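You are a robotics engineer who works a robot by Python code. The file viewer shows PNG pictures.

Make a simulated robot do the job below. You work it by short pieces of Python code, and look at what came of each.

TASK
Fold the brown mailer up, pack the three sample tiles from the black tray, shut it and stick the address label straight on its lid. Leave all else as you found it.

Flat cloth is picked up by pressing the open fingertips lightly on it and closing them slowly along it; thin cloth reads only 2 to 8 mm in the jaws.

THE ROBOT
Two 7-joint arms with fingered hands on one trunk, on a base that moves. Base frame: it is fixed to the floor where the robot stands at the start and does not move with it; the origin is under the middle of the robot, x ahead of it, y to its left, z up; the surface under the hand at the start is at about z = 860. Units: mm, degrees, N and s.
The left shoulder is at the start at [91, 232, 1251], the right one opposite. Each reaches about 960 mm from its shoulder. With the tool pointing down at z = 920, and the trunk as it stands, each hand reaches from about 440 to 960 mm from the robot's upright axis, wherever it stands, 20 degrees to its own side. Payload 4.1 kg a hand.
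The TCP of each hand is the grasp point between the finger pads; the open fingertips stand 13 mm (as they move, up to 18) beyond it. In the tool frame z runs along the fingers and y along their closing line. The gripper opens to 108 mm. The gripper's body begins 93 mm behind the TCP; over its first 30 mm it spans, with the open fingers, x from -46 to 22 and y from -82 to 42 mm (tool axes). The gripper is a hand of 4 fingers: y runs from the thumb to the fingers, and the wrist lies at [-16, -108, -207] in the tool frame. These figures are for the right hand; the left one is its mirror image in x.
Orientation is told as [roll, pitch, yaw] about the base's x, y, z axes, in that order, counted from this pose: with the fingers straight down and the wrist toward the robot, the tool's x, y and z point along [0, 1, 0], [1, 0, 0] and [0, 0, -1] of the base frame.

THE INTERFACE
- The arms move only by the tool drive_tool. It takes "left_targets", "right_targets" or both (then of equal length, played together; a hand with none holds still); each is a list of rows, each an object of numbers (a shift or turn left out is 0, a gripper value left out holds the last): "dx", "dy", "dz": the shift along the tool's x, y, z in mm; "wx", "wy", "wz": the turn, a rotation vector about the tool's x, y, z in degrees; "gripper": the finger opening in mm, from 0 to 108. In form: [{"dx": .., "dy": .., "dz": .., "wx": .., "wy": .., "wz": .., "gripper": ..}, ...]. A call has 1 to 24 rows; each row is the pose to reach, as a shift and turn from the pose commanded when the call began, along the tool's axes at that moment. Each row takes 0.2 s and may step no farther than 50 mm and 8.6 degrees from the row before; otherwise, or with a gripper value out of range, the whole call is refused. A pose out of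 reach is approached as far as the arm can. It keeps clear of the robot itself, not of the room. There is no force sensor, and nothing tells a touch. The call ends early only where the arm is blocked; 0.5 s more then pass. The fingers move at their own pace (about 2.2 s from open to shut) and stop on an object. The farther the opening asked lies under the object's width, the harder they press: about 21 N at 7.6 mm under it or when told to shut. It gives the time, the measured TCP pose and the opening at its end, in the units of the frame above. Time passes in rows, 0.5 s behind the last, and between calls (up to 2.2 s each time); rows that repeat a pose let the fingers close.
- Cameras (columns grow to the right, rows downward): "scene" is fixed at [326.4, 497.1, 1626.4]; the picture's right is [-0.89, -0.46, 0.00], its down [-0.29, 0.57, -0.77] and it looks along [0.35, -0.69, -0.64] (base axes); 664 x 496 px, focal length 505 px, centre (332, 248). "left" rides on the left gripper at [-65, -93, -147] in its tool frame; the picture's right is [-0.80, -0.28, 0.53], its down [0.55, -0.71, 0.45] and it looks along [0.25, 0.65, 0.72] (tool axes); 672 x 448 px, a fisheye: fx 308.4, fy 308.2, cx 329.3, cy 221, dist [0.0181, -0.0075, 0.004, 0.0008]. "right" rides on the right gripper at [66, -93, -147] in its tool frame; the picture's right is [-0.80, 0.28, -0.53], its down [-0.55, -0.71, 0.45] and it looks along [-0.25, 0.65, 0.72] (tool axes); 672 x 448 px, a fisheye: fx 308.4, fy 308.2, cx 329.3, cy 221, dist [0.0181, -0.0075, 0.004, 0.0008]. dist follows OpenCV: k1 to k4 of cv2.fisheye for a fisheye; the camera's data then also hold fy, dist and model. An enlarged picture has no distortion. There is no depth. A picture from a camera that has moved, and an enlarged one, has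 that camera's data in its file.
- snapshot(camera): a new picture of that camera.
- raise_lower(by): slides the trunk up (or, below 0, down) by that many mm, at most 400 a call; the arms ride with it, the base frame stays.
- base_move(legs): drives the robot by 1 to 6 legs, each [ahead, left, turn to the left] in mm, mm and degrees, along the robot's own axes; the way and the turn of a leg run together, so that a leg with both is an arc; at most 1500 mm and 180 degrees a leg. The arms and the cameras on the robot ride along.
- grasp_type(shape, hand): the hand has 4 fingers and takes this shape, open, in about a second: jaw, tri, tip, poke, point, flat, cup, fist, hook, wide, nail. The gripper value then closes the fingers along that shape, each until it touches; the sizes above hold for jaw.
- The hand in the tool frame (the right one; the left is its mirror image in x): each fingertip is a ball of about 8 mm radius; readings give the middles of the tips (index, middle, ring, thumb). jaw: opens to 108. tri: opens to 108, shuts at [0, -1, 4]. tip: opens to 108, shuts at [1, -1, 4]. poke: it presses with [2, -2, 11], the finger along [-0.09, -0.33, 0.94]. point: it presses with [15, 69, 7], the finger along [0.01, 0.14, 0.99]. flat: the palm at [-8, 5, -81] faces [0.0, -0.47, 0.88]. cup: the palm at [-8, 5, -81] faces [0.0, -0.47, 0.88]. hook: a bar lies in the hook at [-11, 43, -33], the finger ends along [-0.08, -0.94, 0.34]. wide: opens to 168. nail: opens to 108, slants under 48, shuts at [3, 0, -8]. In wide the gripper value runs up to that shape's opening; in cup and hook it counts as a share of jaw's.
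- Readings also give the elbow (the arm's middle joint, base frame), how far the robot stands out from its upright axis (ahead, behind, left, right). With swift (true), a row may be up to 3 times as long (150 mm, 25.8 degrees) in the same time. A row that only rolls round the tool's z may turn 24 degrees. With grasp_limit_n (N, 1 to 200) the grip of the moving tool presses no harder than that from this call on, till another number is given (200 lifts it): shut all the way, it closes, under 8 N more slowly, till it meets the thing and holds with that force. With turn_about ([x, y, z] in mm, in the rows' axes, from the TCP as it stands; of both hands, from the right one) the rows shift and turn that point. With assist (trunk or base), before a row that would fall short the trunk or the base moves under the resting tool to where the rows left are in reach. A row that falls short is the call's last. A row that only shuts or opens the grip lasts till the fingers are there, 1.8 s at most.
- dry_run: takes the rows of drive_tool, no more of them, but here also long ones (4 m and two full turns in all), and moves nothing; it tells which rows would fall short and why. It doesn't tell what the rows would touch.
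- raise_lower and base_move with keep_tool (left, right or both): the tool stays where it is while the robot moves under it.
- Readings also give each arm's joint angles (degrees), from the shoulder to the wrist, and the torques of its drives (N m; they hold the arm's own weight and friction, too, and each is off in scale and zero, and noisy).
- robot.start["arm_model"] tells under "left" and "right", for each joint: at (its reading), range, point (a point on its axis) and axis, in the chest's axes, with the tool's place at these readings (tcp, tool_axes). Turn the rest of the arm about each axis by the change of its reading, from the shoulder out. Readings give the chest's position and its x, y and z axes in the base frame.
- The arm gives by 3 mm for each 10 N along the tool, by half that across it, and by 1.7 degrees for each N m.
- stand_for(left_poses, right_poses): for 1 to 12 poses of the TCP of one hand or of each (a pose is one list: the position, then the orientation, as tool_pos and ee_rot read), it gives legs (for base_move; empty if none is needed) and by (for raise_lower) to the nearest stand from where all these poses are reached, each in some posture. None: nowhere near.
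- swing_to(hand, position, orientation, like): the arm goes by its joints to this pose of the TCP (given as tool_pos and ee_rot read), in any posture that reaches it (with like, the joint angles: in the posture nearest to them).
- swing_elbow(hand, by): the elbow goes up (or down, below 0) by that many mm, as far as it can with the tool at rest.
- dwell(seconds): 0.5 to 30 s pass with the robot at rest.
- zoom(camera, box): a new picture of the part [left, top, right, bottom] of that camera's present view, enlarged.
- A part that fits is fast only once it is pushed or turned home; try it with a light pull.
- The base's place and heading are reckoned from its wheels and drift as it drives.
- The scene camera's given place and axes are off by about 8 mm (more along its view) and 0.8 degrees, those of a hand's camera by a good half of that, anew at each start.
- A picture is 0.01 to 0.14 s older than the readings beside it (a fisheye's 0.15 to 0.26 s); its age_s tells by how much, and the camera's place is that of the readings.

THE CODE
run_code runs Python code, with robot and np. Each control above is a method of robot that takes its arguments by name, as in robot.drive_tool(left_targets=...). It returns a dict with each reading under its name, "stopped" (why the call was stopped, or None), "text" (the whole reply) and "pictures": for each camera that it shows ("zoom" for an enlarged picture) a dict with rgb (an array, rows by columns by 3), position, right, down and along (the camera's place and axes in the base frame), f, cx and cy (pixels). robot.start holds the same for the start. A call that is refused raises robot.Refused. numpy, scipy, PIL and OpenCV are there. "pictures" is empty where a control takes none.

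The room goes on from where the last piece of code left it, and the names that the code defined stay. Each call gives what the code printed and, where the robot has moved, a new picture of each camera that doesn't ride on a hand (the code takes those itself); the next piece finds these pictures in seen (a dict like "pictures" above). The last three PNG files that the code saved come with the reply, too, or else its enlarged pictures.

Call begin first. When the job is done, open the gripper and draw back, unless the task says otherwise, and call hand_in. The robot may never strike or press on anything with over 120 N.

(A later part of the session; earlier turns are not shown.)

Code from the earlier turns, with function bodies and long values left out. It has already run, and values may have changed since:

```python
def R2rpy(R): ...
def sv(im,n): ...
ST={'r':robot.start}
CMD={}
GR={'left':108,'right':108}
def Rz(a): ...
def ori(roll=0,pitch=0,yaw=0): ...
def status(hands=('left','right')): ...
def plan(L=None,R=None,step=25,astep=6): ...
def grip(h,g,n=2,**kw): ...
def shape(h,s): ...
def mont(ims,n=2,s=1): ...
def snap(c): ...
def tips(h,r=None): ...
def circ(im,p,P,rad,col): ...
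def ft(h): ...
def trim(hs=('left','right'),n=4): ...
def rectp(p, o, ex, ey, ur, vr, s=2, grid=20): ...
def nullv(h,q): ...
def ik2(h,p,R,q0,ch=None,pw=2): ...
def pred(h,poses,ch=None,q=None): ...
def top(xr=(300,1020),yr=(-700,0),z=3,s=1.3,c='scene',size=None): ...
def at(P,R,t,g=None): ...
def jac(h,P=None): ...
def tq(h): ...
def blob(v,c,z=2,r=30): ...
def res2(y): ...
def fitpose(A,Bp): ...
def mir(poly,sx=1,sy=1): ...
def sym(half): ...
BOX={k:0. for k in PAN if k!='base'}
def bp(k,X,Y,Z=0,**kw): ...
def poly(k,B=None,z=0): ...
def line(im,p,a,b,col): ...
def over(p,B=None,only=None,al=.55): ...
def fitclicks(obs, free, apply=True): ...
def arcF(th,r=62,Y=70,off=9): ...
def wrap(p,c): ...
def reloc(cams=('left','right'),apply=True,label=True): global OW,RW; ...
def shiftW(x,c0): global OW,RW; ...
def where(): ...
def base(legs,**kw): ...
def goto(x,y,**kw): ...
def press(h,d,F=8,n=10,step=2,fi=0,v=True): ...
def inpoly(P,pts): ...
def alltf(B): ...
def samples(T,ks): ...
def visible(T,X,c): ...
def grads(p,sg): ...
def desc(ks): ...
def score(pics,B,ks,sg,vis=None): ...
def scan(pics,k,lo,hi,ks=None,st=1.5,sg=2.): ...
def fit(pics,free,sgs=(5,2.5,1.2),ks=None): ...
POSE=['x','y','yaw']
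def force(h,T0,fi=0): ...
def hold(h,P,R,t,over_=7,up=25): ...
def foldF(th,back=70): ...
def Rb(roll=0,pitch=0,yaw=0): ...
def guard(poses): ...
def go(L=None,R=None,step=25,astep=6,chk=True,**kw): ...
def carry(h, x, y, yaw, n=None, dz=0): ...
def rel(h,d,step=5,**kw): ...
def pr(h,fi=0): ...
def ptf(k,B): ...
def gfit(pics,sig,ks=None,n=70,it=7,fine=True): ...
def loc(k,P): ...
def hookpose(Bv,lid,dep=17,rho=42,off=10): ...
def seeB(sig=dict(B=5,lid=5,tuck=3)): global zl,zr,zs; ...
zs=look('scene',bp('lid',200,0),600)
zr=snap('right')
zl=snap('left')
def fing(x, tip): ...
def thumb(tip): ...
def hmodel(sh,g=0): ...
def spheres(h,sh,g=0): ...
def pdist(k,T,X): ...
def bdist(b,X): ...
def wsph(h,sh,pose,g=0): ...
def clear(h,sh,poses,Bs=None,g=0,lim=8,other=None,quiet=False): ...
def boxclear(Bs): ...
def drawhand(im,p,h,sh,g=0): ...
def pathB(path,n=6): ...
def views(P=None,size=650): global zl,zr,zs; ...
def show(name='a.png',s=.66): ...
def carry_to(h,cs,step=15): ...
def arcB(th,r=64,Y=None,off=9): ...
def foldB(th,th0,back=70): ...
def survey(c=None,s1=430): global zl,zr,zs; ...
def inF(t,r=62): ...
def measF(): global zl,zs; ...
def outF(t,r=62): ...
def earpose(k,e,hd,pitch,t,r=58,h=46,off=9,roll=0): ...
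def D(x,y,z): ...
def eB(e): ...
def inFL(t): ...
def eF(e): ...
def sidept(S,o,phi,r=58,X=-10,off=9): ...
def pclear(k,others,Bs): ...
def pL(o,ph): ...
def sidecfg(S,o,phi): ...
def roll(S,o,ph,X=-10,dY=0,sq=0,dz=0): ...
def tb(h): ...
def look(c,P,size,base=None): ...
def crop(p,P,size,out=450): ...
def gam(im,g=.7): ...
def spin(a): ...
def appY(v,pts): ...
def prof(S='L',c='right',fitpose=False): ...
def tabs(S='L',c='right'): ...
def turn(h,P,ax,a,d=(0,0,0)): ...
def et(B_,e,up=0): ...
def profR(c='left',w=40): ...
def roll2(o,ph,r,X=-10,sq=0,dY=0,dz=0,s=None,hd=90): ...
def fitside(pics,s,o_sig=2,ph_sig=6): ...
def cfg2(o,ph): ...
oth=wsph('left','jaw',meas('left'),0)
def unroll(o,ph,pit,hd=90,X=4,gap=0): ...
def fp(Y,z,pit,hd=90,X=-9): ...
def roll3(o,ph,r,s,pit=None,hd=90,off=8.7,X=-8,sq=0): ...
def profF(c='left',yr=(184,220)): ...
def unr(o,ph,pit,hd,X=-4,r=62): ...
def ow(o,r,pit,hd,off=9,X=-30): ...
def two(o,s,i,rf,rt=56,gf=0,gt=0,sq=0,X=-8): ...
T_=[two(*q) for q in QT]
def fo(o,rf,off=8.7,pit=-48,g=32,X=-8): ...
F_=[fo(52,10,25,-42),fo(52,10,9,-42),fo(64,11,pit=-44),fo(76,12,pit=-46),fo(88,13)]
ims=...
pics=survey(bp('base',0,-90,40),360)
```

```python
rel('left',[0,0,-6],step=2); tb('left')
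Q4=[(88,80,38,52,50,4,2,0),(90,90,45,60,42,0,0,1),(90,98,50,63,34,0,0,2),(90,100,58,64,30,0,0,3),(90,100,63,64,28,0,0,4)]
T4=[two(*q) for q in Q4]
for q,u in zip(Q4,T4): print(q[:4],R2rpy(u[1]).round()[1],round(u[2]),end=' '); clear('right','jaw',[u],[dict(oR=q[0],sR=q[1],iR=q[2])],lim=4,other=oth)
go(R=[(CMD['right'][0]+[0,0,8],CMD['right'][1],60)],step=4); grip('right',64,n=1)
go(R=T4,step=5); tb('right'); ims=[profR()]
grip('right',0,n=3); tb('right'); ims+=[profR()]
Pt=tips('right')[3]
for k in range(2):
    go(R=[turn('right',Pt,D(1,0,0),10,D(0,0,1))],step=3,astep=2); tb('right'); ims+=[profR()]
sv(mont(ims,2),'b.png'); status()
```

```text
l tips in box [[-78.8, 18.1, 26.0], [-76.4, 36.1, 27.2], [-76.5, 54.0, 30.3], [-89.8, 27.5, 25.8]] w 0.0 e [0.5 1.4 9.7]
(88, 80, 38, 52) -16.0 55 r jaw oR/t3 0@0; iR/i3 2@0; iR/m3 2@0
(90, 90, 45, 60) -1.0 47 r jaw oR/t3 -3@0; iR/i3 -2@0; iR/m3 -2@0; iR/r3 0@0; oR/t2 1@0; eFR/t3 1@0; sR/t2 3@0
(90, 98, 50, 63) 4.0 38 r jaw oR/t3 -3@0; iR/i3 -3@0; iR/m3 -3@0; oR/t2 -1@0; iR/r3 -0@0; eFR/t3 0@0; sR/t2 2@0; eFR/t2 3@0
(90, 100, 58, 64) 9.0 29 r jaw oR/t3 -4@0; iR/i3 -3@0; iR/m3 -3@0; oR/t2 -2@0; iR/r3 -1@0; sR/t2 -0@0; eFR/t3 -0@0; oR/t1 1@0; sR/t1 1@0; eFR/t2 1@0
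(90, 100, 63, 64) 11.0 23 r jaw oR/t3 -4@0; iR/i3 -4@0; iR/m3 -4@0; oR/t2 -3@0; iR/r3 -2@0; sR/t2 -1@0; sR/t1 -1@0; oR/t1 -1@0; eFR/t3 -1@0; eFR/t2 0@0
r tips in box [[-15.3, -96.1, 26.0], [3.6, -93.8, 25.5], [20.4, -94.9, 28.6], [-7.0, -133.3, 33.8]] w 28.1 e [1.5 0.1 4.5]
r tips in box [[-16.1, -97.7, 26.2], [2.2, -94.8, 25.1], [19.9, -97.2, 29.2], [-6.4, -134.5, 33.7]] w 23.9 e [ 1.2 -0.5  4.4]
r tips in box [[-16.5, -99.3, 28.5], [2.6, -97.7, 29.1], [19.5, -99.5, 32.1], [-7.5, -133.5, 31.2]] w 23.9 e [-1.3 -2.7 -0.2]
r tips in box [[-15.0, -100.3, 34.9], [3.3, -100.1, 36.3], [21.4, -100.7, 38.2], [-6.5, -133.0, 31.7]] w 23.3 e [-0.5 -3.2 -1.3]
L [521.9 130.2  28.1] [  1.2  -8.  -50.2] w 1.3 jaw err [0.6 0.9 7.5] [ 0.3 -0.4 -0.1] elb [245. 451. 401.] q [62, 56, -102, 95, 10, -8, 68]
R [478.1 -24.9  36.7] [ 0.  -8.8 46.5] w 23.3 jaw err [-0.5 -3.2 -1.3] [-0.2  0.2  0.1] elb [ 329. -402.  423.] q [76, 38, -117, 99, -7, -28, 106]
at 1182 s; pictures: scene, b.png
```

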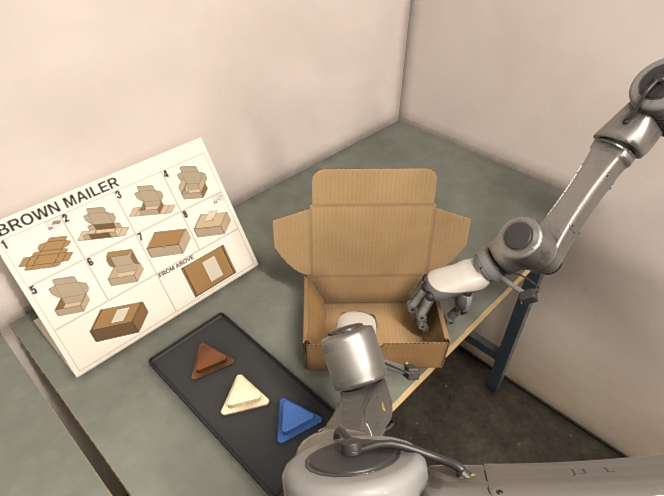

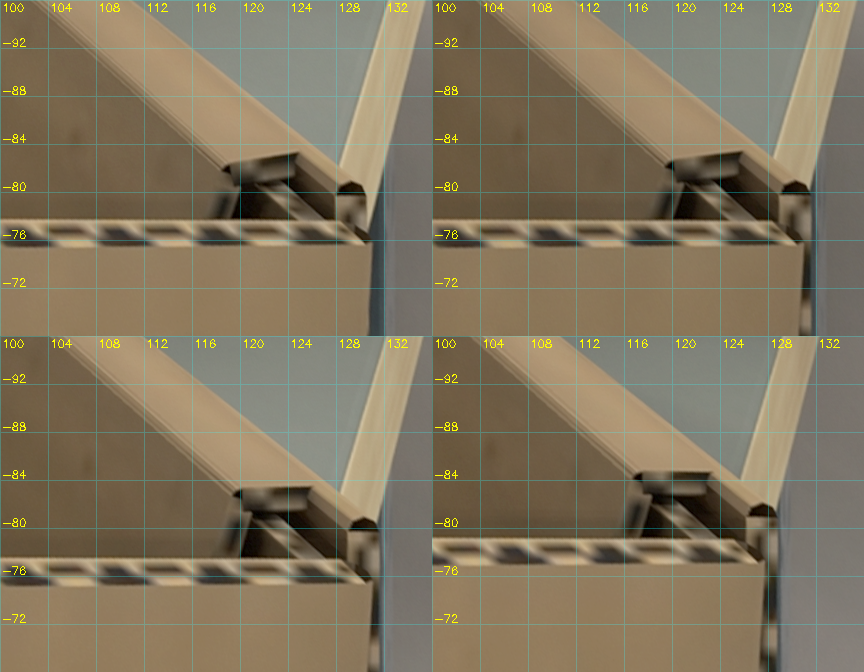

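```python
ims=[]; p0=CMD['right'][0].copy(); T0=tq('right'); TL0=tq('left')
for k in range(3):
    for d in (-7,7):
        go(R=[p0+D(0,d,0)]*2,step=7,chk=False); print(d,'F',(Rz(-BOX['yaw'])@force('right',T0)).round(0),end=' '); tb('right')
        if k==2: ims+=[profR()]
go(R=[p0],step=7); tb('right'); tb('left')
sv(mont(ims,2),'b.png')
```

```text
-7 F [-2. 11. -1.] r tips in box [[-16.5, -101.1, 33.2], [1.8, -100.7, 34.3], [19.9, -102.0, 37.3], [-7.4, -133.3, 31.6]] w 20.3 e [ 1.8  0.9 -2.5]
7 F [-0. -6.  7.] r tips in box [[-14.9, -98.4, 33.0], [3.5, -98.2, 35.2], [21.7, -98.3, 38.3], [-4.9, -129.4, 30.2]] w 18.9 e [-1.6 -5.5 -1.6]
-7 F [-3. 12.  3.] r tips in box [[-18.1, -103.9, 33.9], [0.6, -102.9, 35.7], [18.1, -103.6, 39.4], [-7.9, -133.1, 32.1]] w 17.4 e [ 0.5  1.3 -1.1]
7 F [ 1. -5.  5.] r tips in box [[-15.6, -98.1, 34.7], [1.6, -97.4, 35.6], [20.2, -97.5, 39.3], [-5.5, -128.7, 30.3]] w 16.8 e [-2.  -4.  -0.9]
-7 F [-4. 12.  0.] r tips in box [[-16.0, -104.4, 34.3], [1.4, -103.9, 35.1], [19.7, -103.9, 38.6], [-7.5, -132.8, 31.3]] w 15.8 e [ 1.2  1.3 -1. ]
7 F [ 0. -5.  4.] r tips in box [[-15.8, -99.5, 35.3], [3.3, -97.9, 36.8], [20.7, -98.1, 39.4], [-6.5, -126.4, 31.7]] w 15.3 e [-1.5 -4.1  0.1]
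r tips in box [[-15.4, -103.2, 32.9], [3.2, -102.9, 35.7], [21.0, -103.0, 38.7], [-5.7, -130.9, 30.4]] w 15.3 e [-0.1 -3.  -1.9]
l tips in box [[-77.8, 23.4, 23.0], [-77.0, 38.1, 23.8], [-77.6, 56.5, 28.1], [-90.1, 28.8, 22.9]] w 1.4 e [1.1 2.5 6.8]
at 1190 s; pictures: scene, b.png
```

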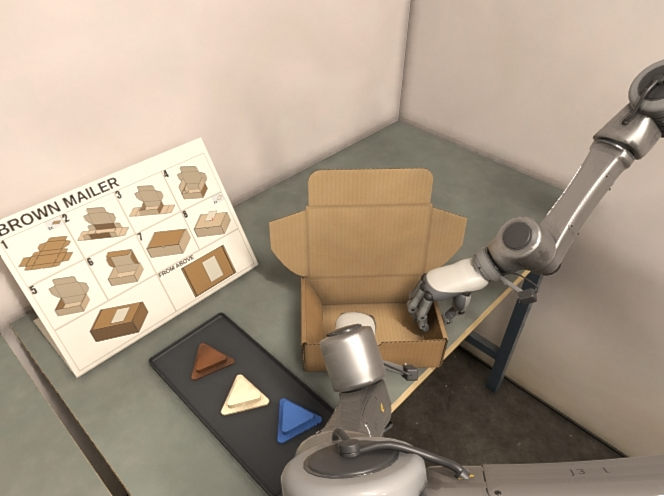

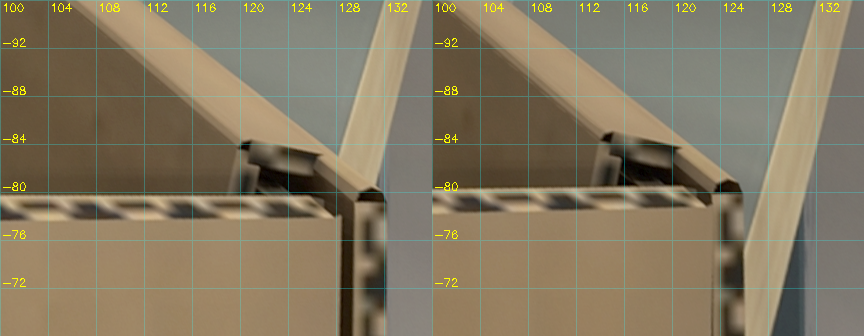

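```python
ims=[]; ws=[]
for k in range(7):
    for d in (-7,7):
        go(R=[p0+D(0,d,0)]*2,step=7,chk=False); ws.append(ST['r']['right_width'])
    if ws[-1]<7.5: break
print(ws)
go(R=[p0],step=7); tb('right'); tb('left'); ims=[profR()]
z=look('left',bp('base',43,-115,5),90); z2=look('scene',bp('base',0,-110,30),200)
sv(mont(ims,1),'b.png'); sv(mont([gam(z['rgb']),gam(z2['rgb'])],2),'a.png')
```

```text
[15.3, 14.7, 14.0, 14.1, 12.6, 12.4, 11.5, 11.5, 10.2, 8.9, 9.0, 8.5, 8.3, 8.4]
r tips in box [[-14.2, -106.3, 32.7], [2.5, -104.2, 34.4], [19.9, -105.0, 36.2], [-7.1, -126.0, 30.0]] w 8.7 e [ 0.3 -1.6 -2.1]
l tips in box [[-79.8, 24.0, 21.4], [-77.5, 38.5, 22.6], [-78.7, 57.8, 26.8], [-92.4, 30.5, 21.5]] w 0.5 e [1.5 4.  5. ]
at 1207 s; pictures: scene, b.png, a.png
```

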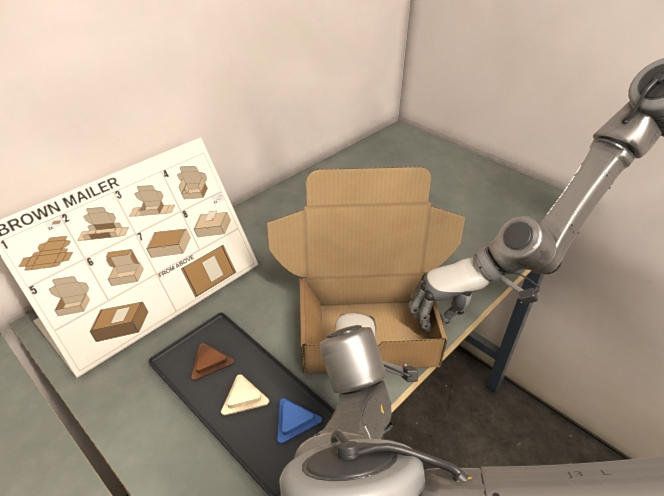

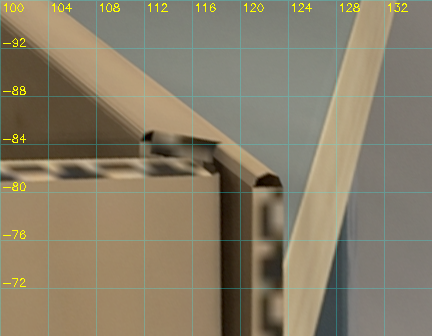

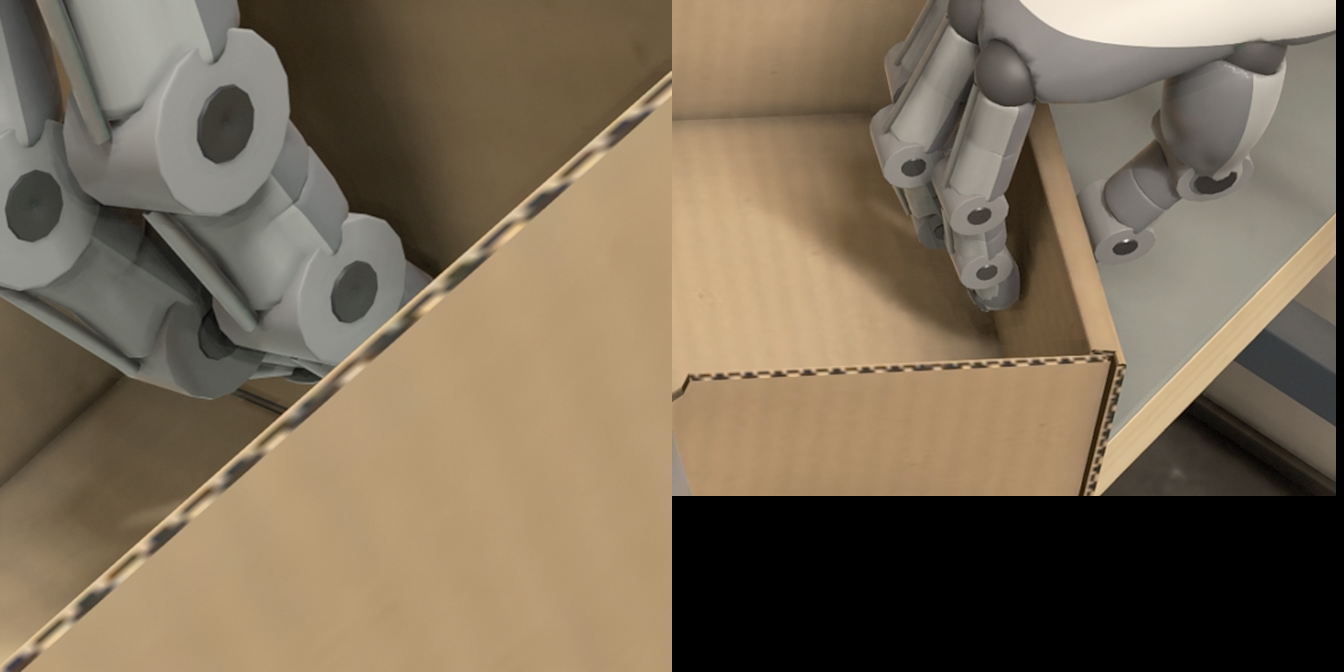

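```python
Pt=tips('right')[3]
go(R=[turn('right',Pt,D(-1,0,0),10,D(0,1,-4))],step=3,astep=2); tb('right'); ims=[profR()]
grip('right',50,n=2); go(R=[CMD['right'][0]+[0,0,85]],step=15); ims+=[profR()]
BOX.update(oR=89,sR=80,iR=101)
pics=survey(bp('base',0,-60,40),400); gfit(pics,dict(x=4,y=4,yaw=2,F=2.5,B=1.5,lid=2)); gfit(pics,dict(oR=1.5,oL=1.5))
z=look('left',bp('base',43,-119,3),70); z2=look('scene',bp('base',0,-110,30),200)
sv(mont(ims,2),'b.png'); sv(mont([gam(z['rgb']),gam(z2['rgb'])],2),'c.png'); show()
```

```text
r tips in box [[-15.2, -105.9, 30.7], [2.3, -105.7, 31.8], [19.6, -103.6, 35.0], [-7.4, -126.7, 31.4]] w 7.9 e [-0.5 -1.5  2.9]
fit {'x': 564.9, 'y': 61.3, 'yaw': -41.3, 'F': 92.2, 'B': 84.3, 'lid': -1.2} 1012
fit {'oR': 89.0, 'oL': 88.1} 385
at 1214 s; pictures: scene, b.png, c.png, a.png
```

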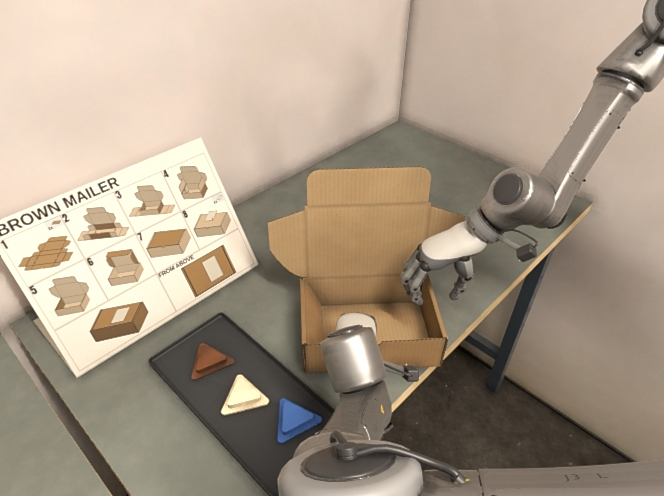

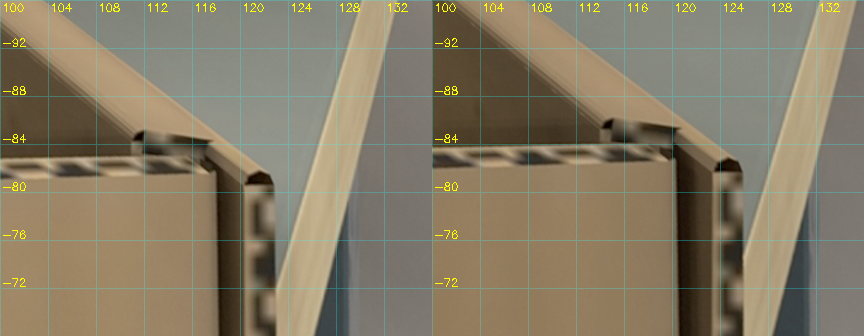

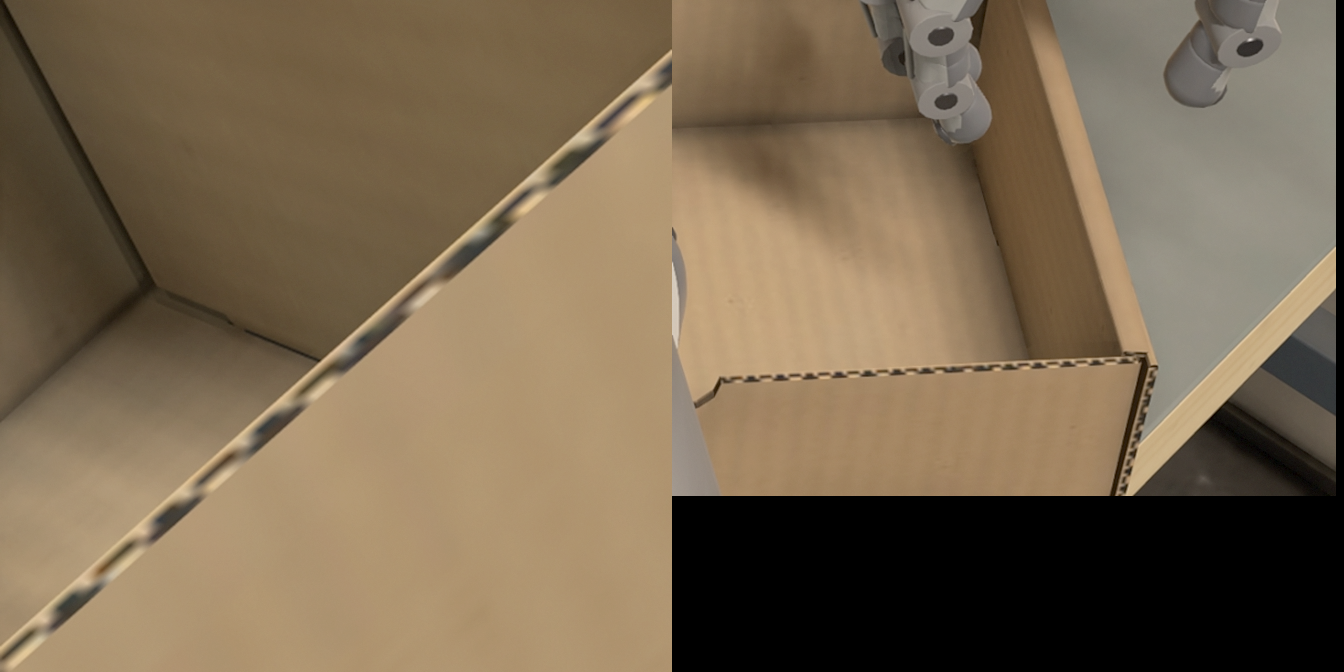

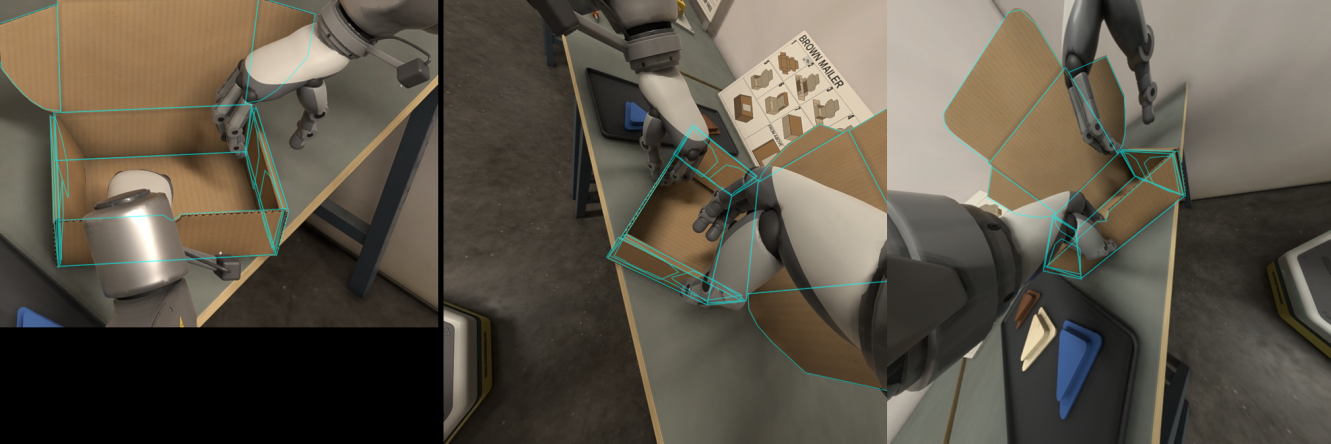

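```python
go(R=[(CMD['right'][0]+D(-10,-70,50),Rb(0,-15,75))]); go(R=[(np.array([420,-190,170.]),ori(0,-22,15))],chk=False); status(['right'])
rel('left',[0,0,5],step=2); grip('left',45,n=2)
pics=survey(bp('base',0,0,50),450); gfit(pics,dict(x=2,y=2,yaw=1.5,F=2.5,B=1.5))
go(L=[at(bp('base',-81.3,15,45),Rb(0,0,0),(0,0,4),45)],step=10); grip('left',0,n=3); tb('left')
path=[(BOX['x'],BOX['y'],BOX['yaw']),(560,45,-35),(555,45,0)]; boxclear(pathB(path))
carry_to('left',path[1:])
pics=survey(bp('base',0,0,50),450); gfit(pics,dict(x=5,y=5,yaw=5,F=2.5,B=1.5,lid=2)); show(); status()
```

```text
R [ 418.6 -189.4  166.9] [  0.1 -22.2  15. ] w 49.6 jaw err [-1.4  0.6 -3.1] [ 0.1 -0.2  0. ] elb [ 251. -537.  493.] q [80, 64, -124, 136, -17, -68, 123]
fit {'x': 566.3, 'y': 59.5, 'yaw': -40.9, 'F': 90.6, 'B': 83.9} 1315
l tips in box [[-78.9, 4.1, 45.9], [-78.1, 25.4, 47.1], [-78.1, 42.7, 49.8], [-92.5, 13.5, 46.8]] w 0.0 e [ 0.2 -0.2  1.2]
{'disp': (77, 0), 'label': (58, 11), 'tray': (20, 0), 'wall': (533, 6), 'card': (103, 0)}
fit {'x': 552.4, 'y': 45.9, 'yaw': 1.8, 'F': 93.1, 'B': 85.4, 'lid': -3.0} 1295
L [474.1  60.4  50.2] [-0.2 -0.2 -0.1] w 0.0 jaw err [0.4 0.4 0.2] [-0.2 -0.2 -0.1] elb [294. 382. 391.] q [68, 45, -101, 115, 21, -70, 109]
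R [ 420.5 -191.2  166.8] [  0.1 -22.2  15. ] w 49.6 jaw err [ 0.5 -1.2 -3.2] [ 0.1 -0.2  0. ] elb [ 252. -537.  494.] q [80, 64, -124, 136, -17, -68, 123]
at 1230 s; pictures: scene, a.png
```

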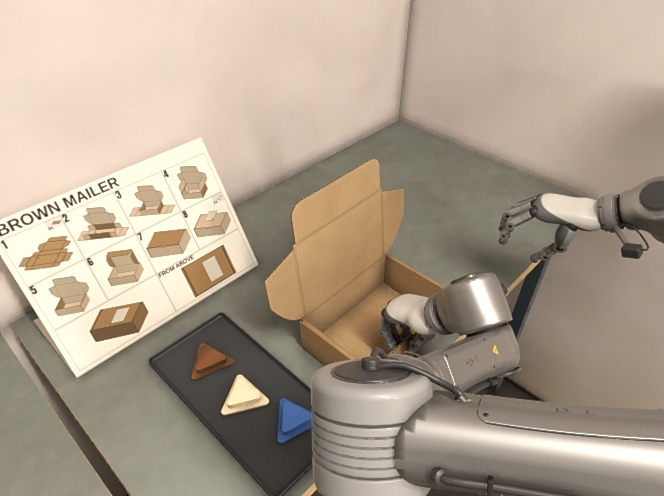

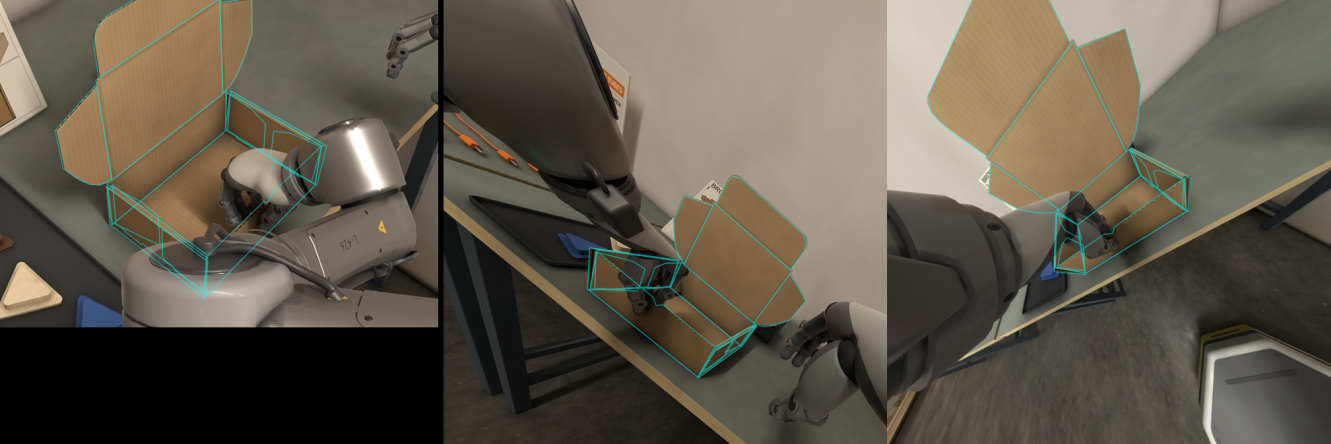

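```python
go(L=[turn('left',bp('base',-81.3,0,0),D(0,-1,0),6,D(0,0,-2))],step=3,astep=2)
grip('left',45,n=2); go(L=[CMD['left'][0]+[0,0,90]],step=20)
go(L=[(np.array([450,120,190.]),ori(0,-15,0))])
goto(-121,70); status(); reloc(label=False)
go(L=[(np.array([540,370,170.]),ori(0,-5,0),80)],R=[(np.array([450,-20,150.]),ori(0,-15,10))],chk=False); status()
robot.dwell(seconds=.5)
bl=snap('left'); br=snap('right')
tl1=look('left',[630,325,15],330,bl); ts=look('scene',[630,325,15],400)
zt=look('right',bp('base',10,119,5),150,br)
sv(mont([gam(tl1['rgb']),gam(ts['rgb']),gam(zt['rgb']),gam(br['rgb'])],2),'a.png')
```

```text
None robot [-1.235e+02  6.850e+01 -1.000e-01] [627.0, 289.0, 573.0, 583.0]
L [445.2 220.2 189.6] [  0.1 -14.9  -0.3] w 44.9 jaw err [0. 0. 0.] [0. 0. 0.] elb [251. 562. 458.] q [71, 60, -100, 136, 9, -81, 112]
R [413.1 -87.5 167.6] [  0.  -22.1  14.8] w 49.6 jaw err [0. 0. 0.] [0. 0. 0.] elb [ 247. -434.  496.] q [79, 64, -124, 135, -18, -68, 123]
reloc 16 9 [20.39 -7.55  1.59] sd [5.06 2.84 0.46] rms 1.83
L [543.2 370.4 169.5] [-0.2 -5.1  0.3] w 83.0 jaw err [ 3.2  0.4 -0.5] [-0.2 -0.1  0.3] elb [184. 596. 509.] q [75, 76, -101, 116, 28, -44, 92]
R [452.4 -19.  149. ] [ -0.4 -15.   10.2] w 49.6 jaw err [ 2.4  1.  -1. ] [-0.4 -0.1  0.1] elb [ 340. -357.  483.] q [84, 47, -118, 131, 6, -77, 124]
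at 1241 s; pictures: scene, a.png
```

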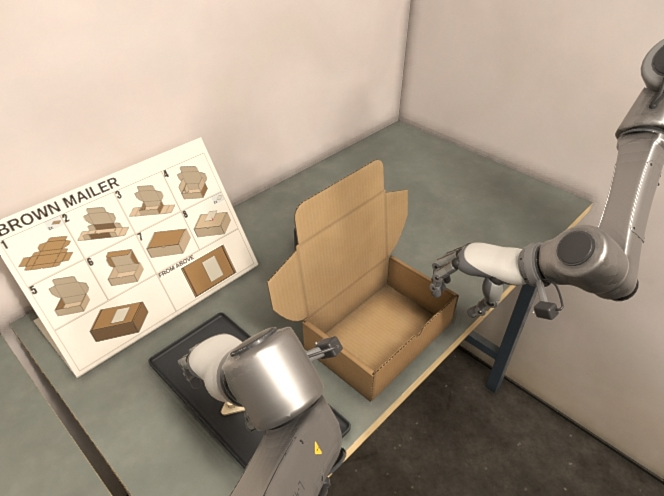

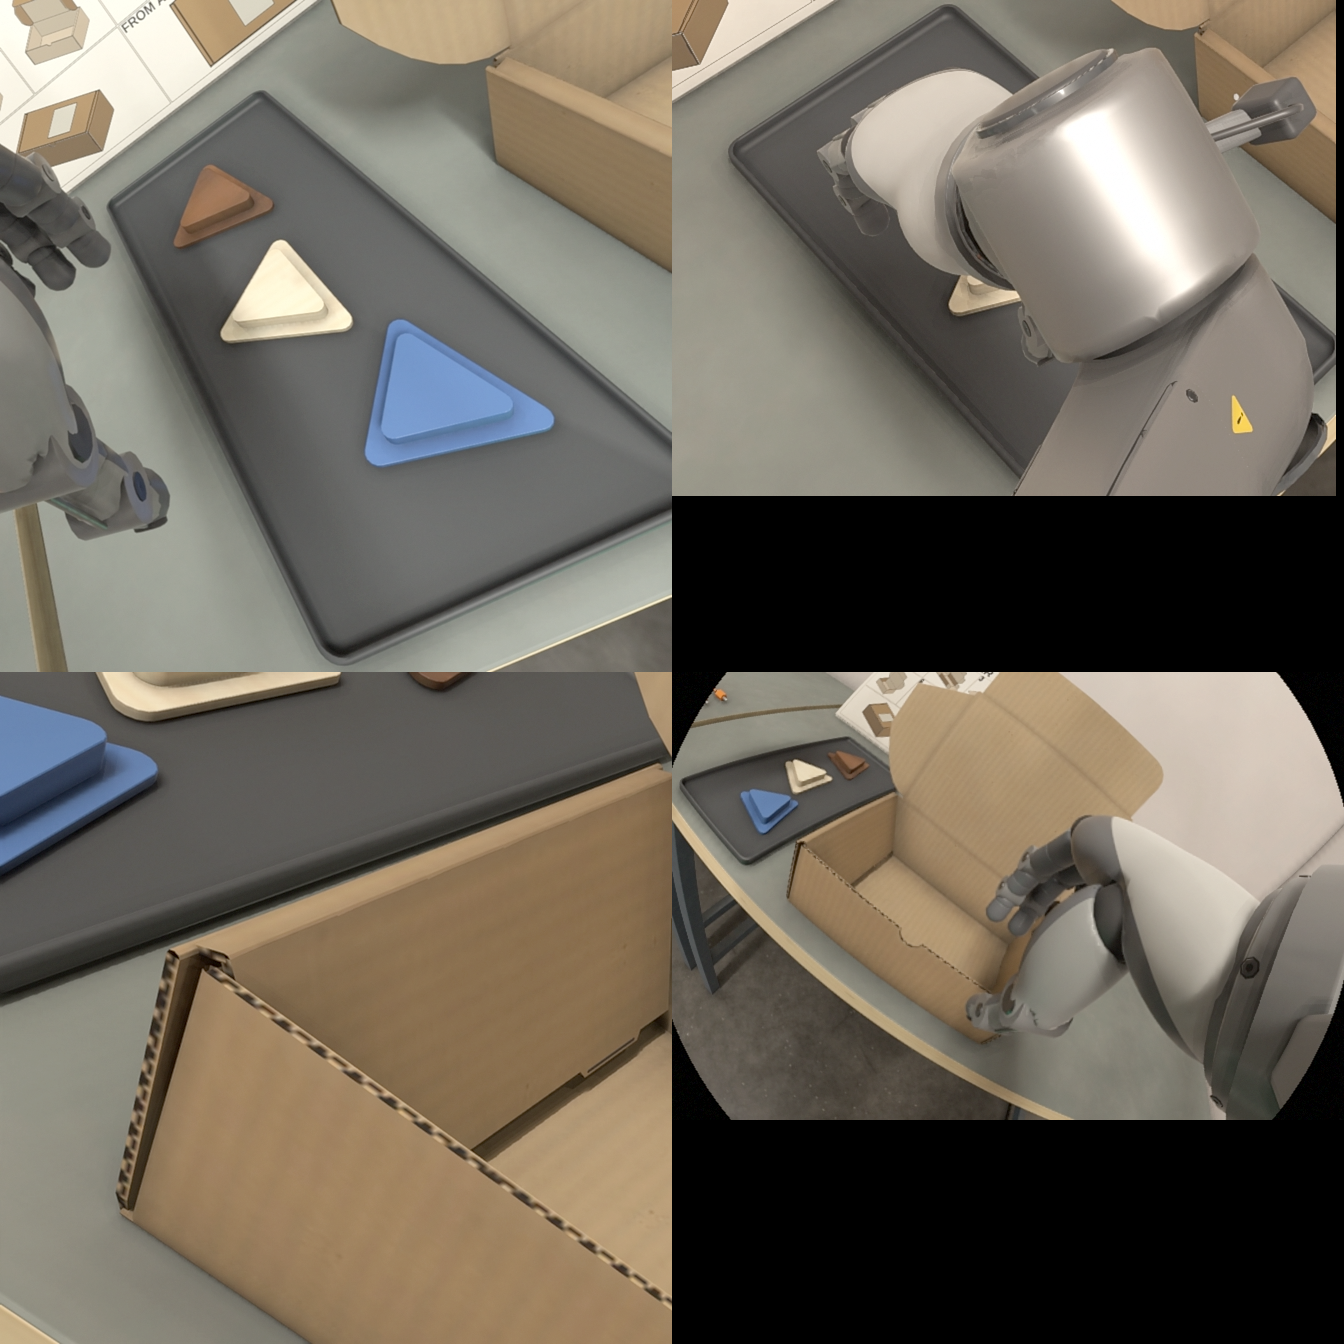

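```python
B0=dict(BOX)
pics=survey(bp('base',0,0,50),450)
gfit([zs],dict(x=4,y=4,yaw=2,F=2)); Bs_=dict(BOX)
gfit([zr,zl,snap('left')],dict(x=10,y=8,yaw=3)); show()
BOX.update(Bs_)
z1=look('right',bp('base',43,119,3),60); z2=look('right',bp('base',-78,122,80),50)
sv(mont([gam(z1['rgb']),gam(z2['rgb'])],2),'b.png')
```

```text
fit {'x': 546.1, 'y': 44.8, 'yaw': 1.0, 'F': 89.4} 519
fit {'x': 563.4, 'y': 33.0, 'yaw': 3.0} 1024
at 1242 s; pictures: scene, a.png, b.png
```

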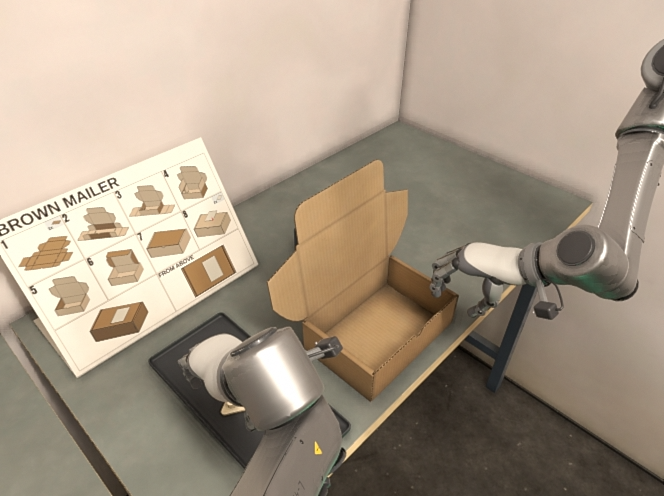

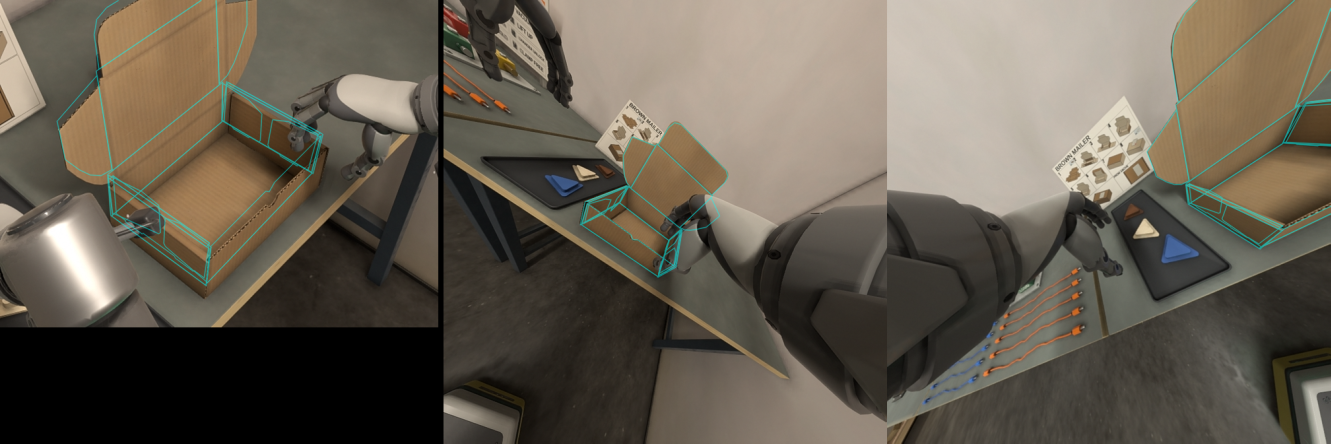

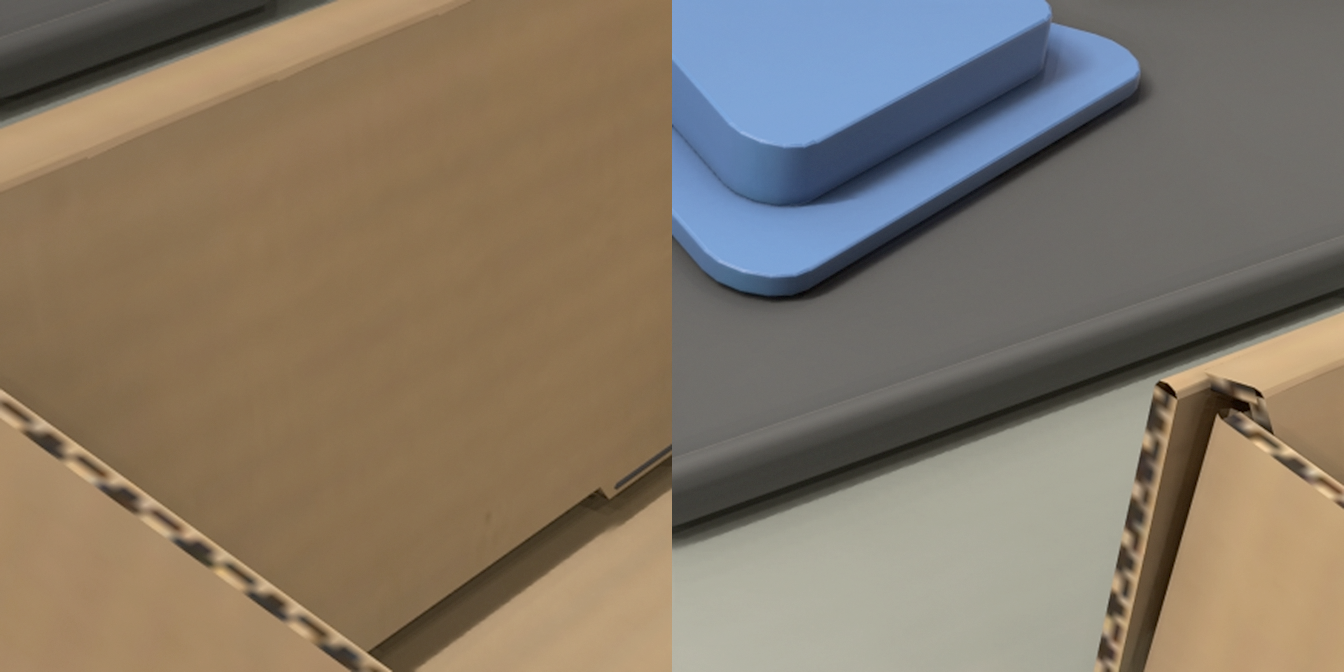

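```python
c0=np.array([600,-150,0.]); x=np.array([20.39,-7.55,1.59]); shiftW(np.array([-x[0],-x[1],-x[2]]),c0+[x[0],x[1],0])
pics=survey(bp('base',0,0,50),450)
gfit([zs],dict(x=2,y=2,yaw=1,F=2,B=1.5,lid=2)); Bs_=dict(BOX)
gfit([zr,zl,snap('left')],dict(x=3,y=3,yaw=1.5)); d=np.array([Bs_[k]-BOX[k] for k in POSE]); print(d)
shiftW(d*.8,np.array([BOX['x'],BOX['y'],0])); BOX.update(Bs_)
W_=[(bp('base',0,-10,120),Rb(10,-10,10),20),(bp('base',10,10,45),Rb(15,-8,10),20)]
w=clear('right','jaw',plan(R=W_)['right'],g=30,lim=12,other=wsph('left','jaw',CMD['left'],80)); pred('right',W_)
if not w:
    go(R=W_,chk=False); robot.dwell(seconds=.5); b=snap('right')
    z1=look('right',bp('base',43,119,3),50,b); z2=look('right',bp('base',-43,119,3),50,b)
    f=lambda z,X: gam(rectp(z,bp('base',0,119,-1),D(1,0,0),[0,0,-1],(X-24,X+24),(-12,8),s=14,grid=2))
    sv(mont([gam(z1['rgb']),gam(z2['rgb']),f(z1,43),f(z2,-43)],2),'b.png'); print(loc('base',b['position']))
```

```text
fit {'x': 546.0, 'y': 46.7, 'yaw': 1.2, 'F': 89.5, 'B': 86.0, 'lid': -3.7} 516
fit {'x': 548.6, 'y': 42.1, 'yaw': 1.5} 1014
[-2.57953856  4.59705079 -0.27420963]
r jaw clear
r [546.  37. 121.] [ 10. -10.  11.] e 0.0 q [42, 32, -55, 106, 17, -65, 65] m 38 elb [ 224. -313.  235.] wr [417. -42. 300.]
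r [556.  57.  46.] [15. -8. 11.] e 0.0 q [37, 26, -55, 94, 16, -54, 62] m 49 elb [ 205. -284.  200.] wr [437. -37. 225.]
[-102.29994627   13.57465119  193.25906193]
at 1245 s; pictures: scene, b.png
```

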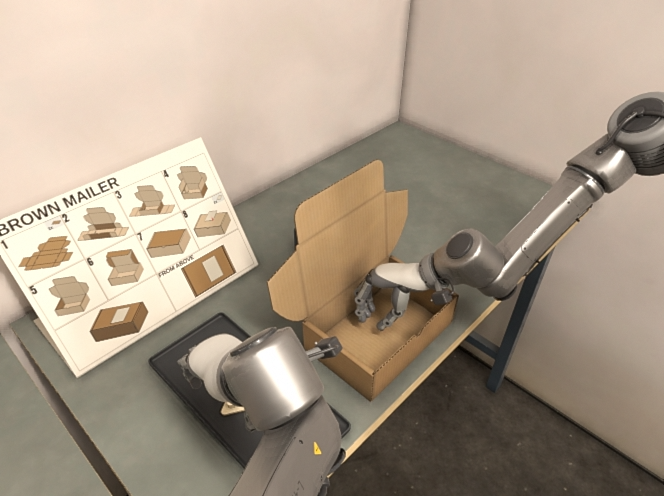

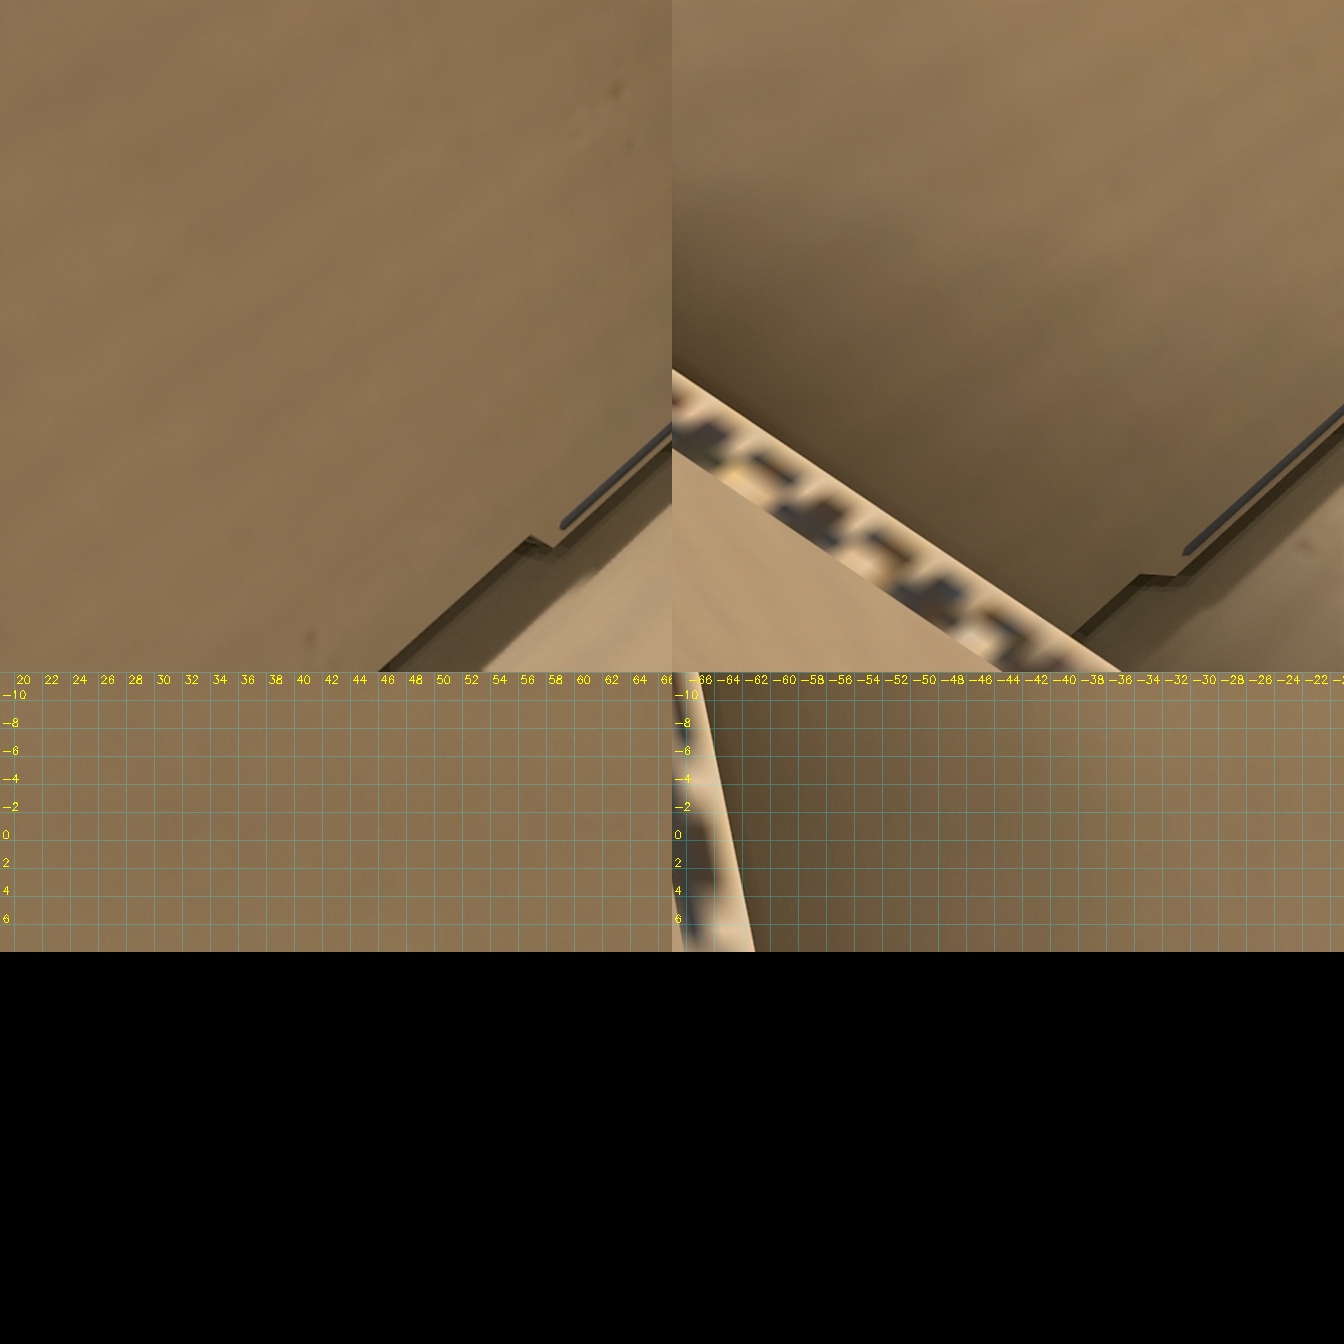

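```python
zA=look('right',bp('base',0,110,20),220,b)
gfit([zA,look('scene',bp('base',0,0,50),450),snap('left')],dict(x=1.5,y=1.5,yaw=1,F=1.5,B=1.5))
im1=gam(rectp(zA,bp('base',0,0,1),D(1,0,0),-D(0,1,0),(-90,90),(-135,-70),s=6,grid=10))
sv(over(zA),'a.png'); sv(im1,'b.png'); print(loc('base',zA['position']))
```

```text
fit {'x': 545.1, 'y': 46.1, 'yaw': 1.0, 'F': 90.0, 'B': 85.9} 792
[-101.41856495   13.80174075  193.25906193]
at 1245 s; pictures: a.png, b.png
```

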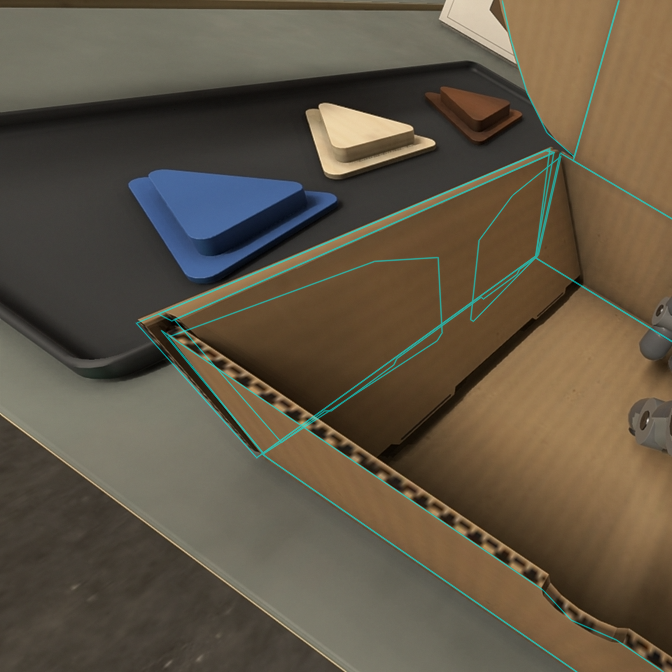

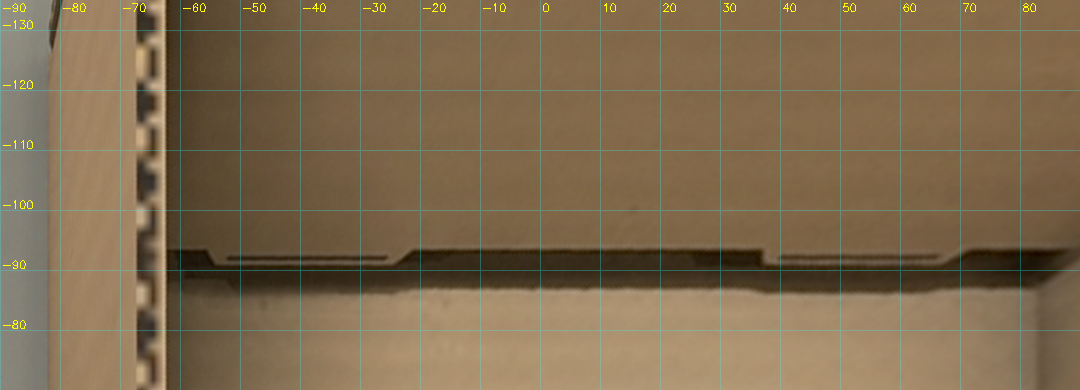

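```python
BOX.update(oL=88,sL=70,iL=88); gfit([zA],dict(iL=4))
go(R=[(bp('base',0,0,120),Rb(5,-5,5),45),at(bp('base',-81.3,-25,120),Rb(0,0,0),(0,0,4),45)],chk=False)
go(L=[(np.array([500,330,190.]),ori(0,-10,-30),55)])
goto(-121,-5); status()
pics=survey(bp('base',0,0,50),450)
gfit([zs],dict(x=1,y=1,yaw=.5)); Bs_=dict(BOX)
gfit([zr,zl,snap('left')],dict(x=3,y=3,yaw=1.5)); d=np.array([Bs_[k]-BOX[k] for k in POSE]); print(d)
shiftW(d*.8,np.array([BOX['x'],BOX['y'],0])); BOX.update(Bs_)
def twoL(o,s,i,rf,rt=56,gf=0,gt=0,sq=0,X=-6):
    c=dict(oL=o,sL=s,iL=i); Pt=bp('oL',X,(126+rt),-(8.7+gt),**c); Pf=bp('iL',X,(211.5+rf),-(8.7+gf),**c)
    d=loc('base',Pf)-loc('base',Pt); dist=np.linalg.norm(d); pit=-np.degrees(np.arctan2(d[2],-d[1])); R=Rb(0,pit,-90)
    p,_,_=at((Pf+Pt)/2,R,(0,0,3.5)); return (p,R,max(0,dist-15.5-sq))
QL=[(88,70,88,54,34,9,9,0),(90,74,90,54,34,0,0,1),(90,78,92,54,34,0,0,3)]
TL=[twoL(*q) for q in QL]; A_=[(TL[0][0]+[0,0,95],TL[0][1],TL[0][2]),TL[0]]
pr_=at(bp('base',-81.3,-25,38),Rb(0,0,0),(0,0,4),45); oth=wsph('right','jaw',pr_,0)
clear('left','jaw',plan(L=A_)['left'],g=50,lim=12,other=oth); clear('left','jaw',TL,[dict(oL=q[0],sL=q[1],iL=q[2]) for q in QL],lim=10,other=oth); pred('left',A_+TL[-1:]); print([round(t[2]) for t in TL])
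z=look('left',bp('base',0,-110,20),220); sv(over(z),'a.png'); sv(gam(rectp(z,bp('base',0,0,1),D(1,0,0),-D(0,1,0),(-90,90),(90,135),s=6,grid=10)),'b.png')
```

```text
fit {'iL': 78.7} 40
None robot [-119.2   -8.2   -0.3] [694.0, 289.0, 648.0, 431.0]
L [505.5 248.2 189.7] [ -0.1 -10.2 -29.7] w 54.8 jaw err [0. 0. 0.] [0. 0. 0.] elb [167. 553. 512.] q [75, 80, -102, 121, 22, -24, 74]
R [469.4 -60.2 122.4] [-0.1  0.   1.1] w 43.4 jaw err [0. 0. 0.] [0. 0. 0.] elb [ 334. -363.  519.] q [92, 41, -117, 121, 33, -65, 124]
fit {'x': 545.7, 'y': 44.0, 'yaw': 1.3} 356
fit {'x': 545.5, 'y': 48.7, 'yaw': 1.2} 1632
[ 0.2026453  -4.67686139  0.11856151]
l jaw iL/m3 -2@13; iL/i3 -2@13; iL/r3 -0@13; sL/t3 6@11; oL/t3 6@11; iL/t3 11@11; sL/t2 11@12; oL/t2 11@12; iL/m2 11@13; iL/i2 11@13; iL/r2 11@13
l jaw oL/t3 -4@2; iL/m3 -4@2; iL/i3 -4@2; eBL/m3 -2@2; iL/r3 -2@2; eBL/r3 -1@2; oL/t2 -0@2; sL/t2 3@2; eFL/i3 4@2; eFL/t3 5@2; eFL/m3 6@2; eBL/m2 6@2; eBL/r2 7@2; sL/t1 7@2; oL/t1 7@2; iL/r2 8@2; iL/i2 8@2; iL/m2 8@2; eFL/t2 8@2; iL/t2 9@2; iL/t3 9@2
l [537. 159. 136.] [  0.  -6. -89.] e 0.0 q [51, 47, -44, 89, 100, -69, -50] m 46 elb [247. 450. 328.] wr [550. 289. 330.]
l [537. 159.  41.] [  0.  -6. -89.] e 0.0 q [46, 41, -45, 81, 96, -66, -59] m 49 elb [238. 426. 281.] wr [550. 289. 235.]
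l [537. 162.  36.] [  0.   8. -89.] e 0.0 q [52, 42, -56, 84, 86, -67, -47] m 48 elb [261. 416. 307.] wr [551. 239. 257.]
[44, 21, 14]
at 1251 s; pictures: scene, a.png, b.png
```

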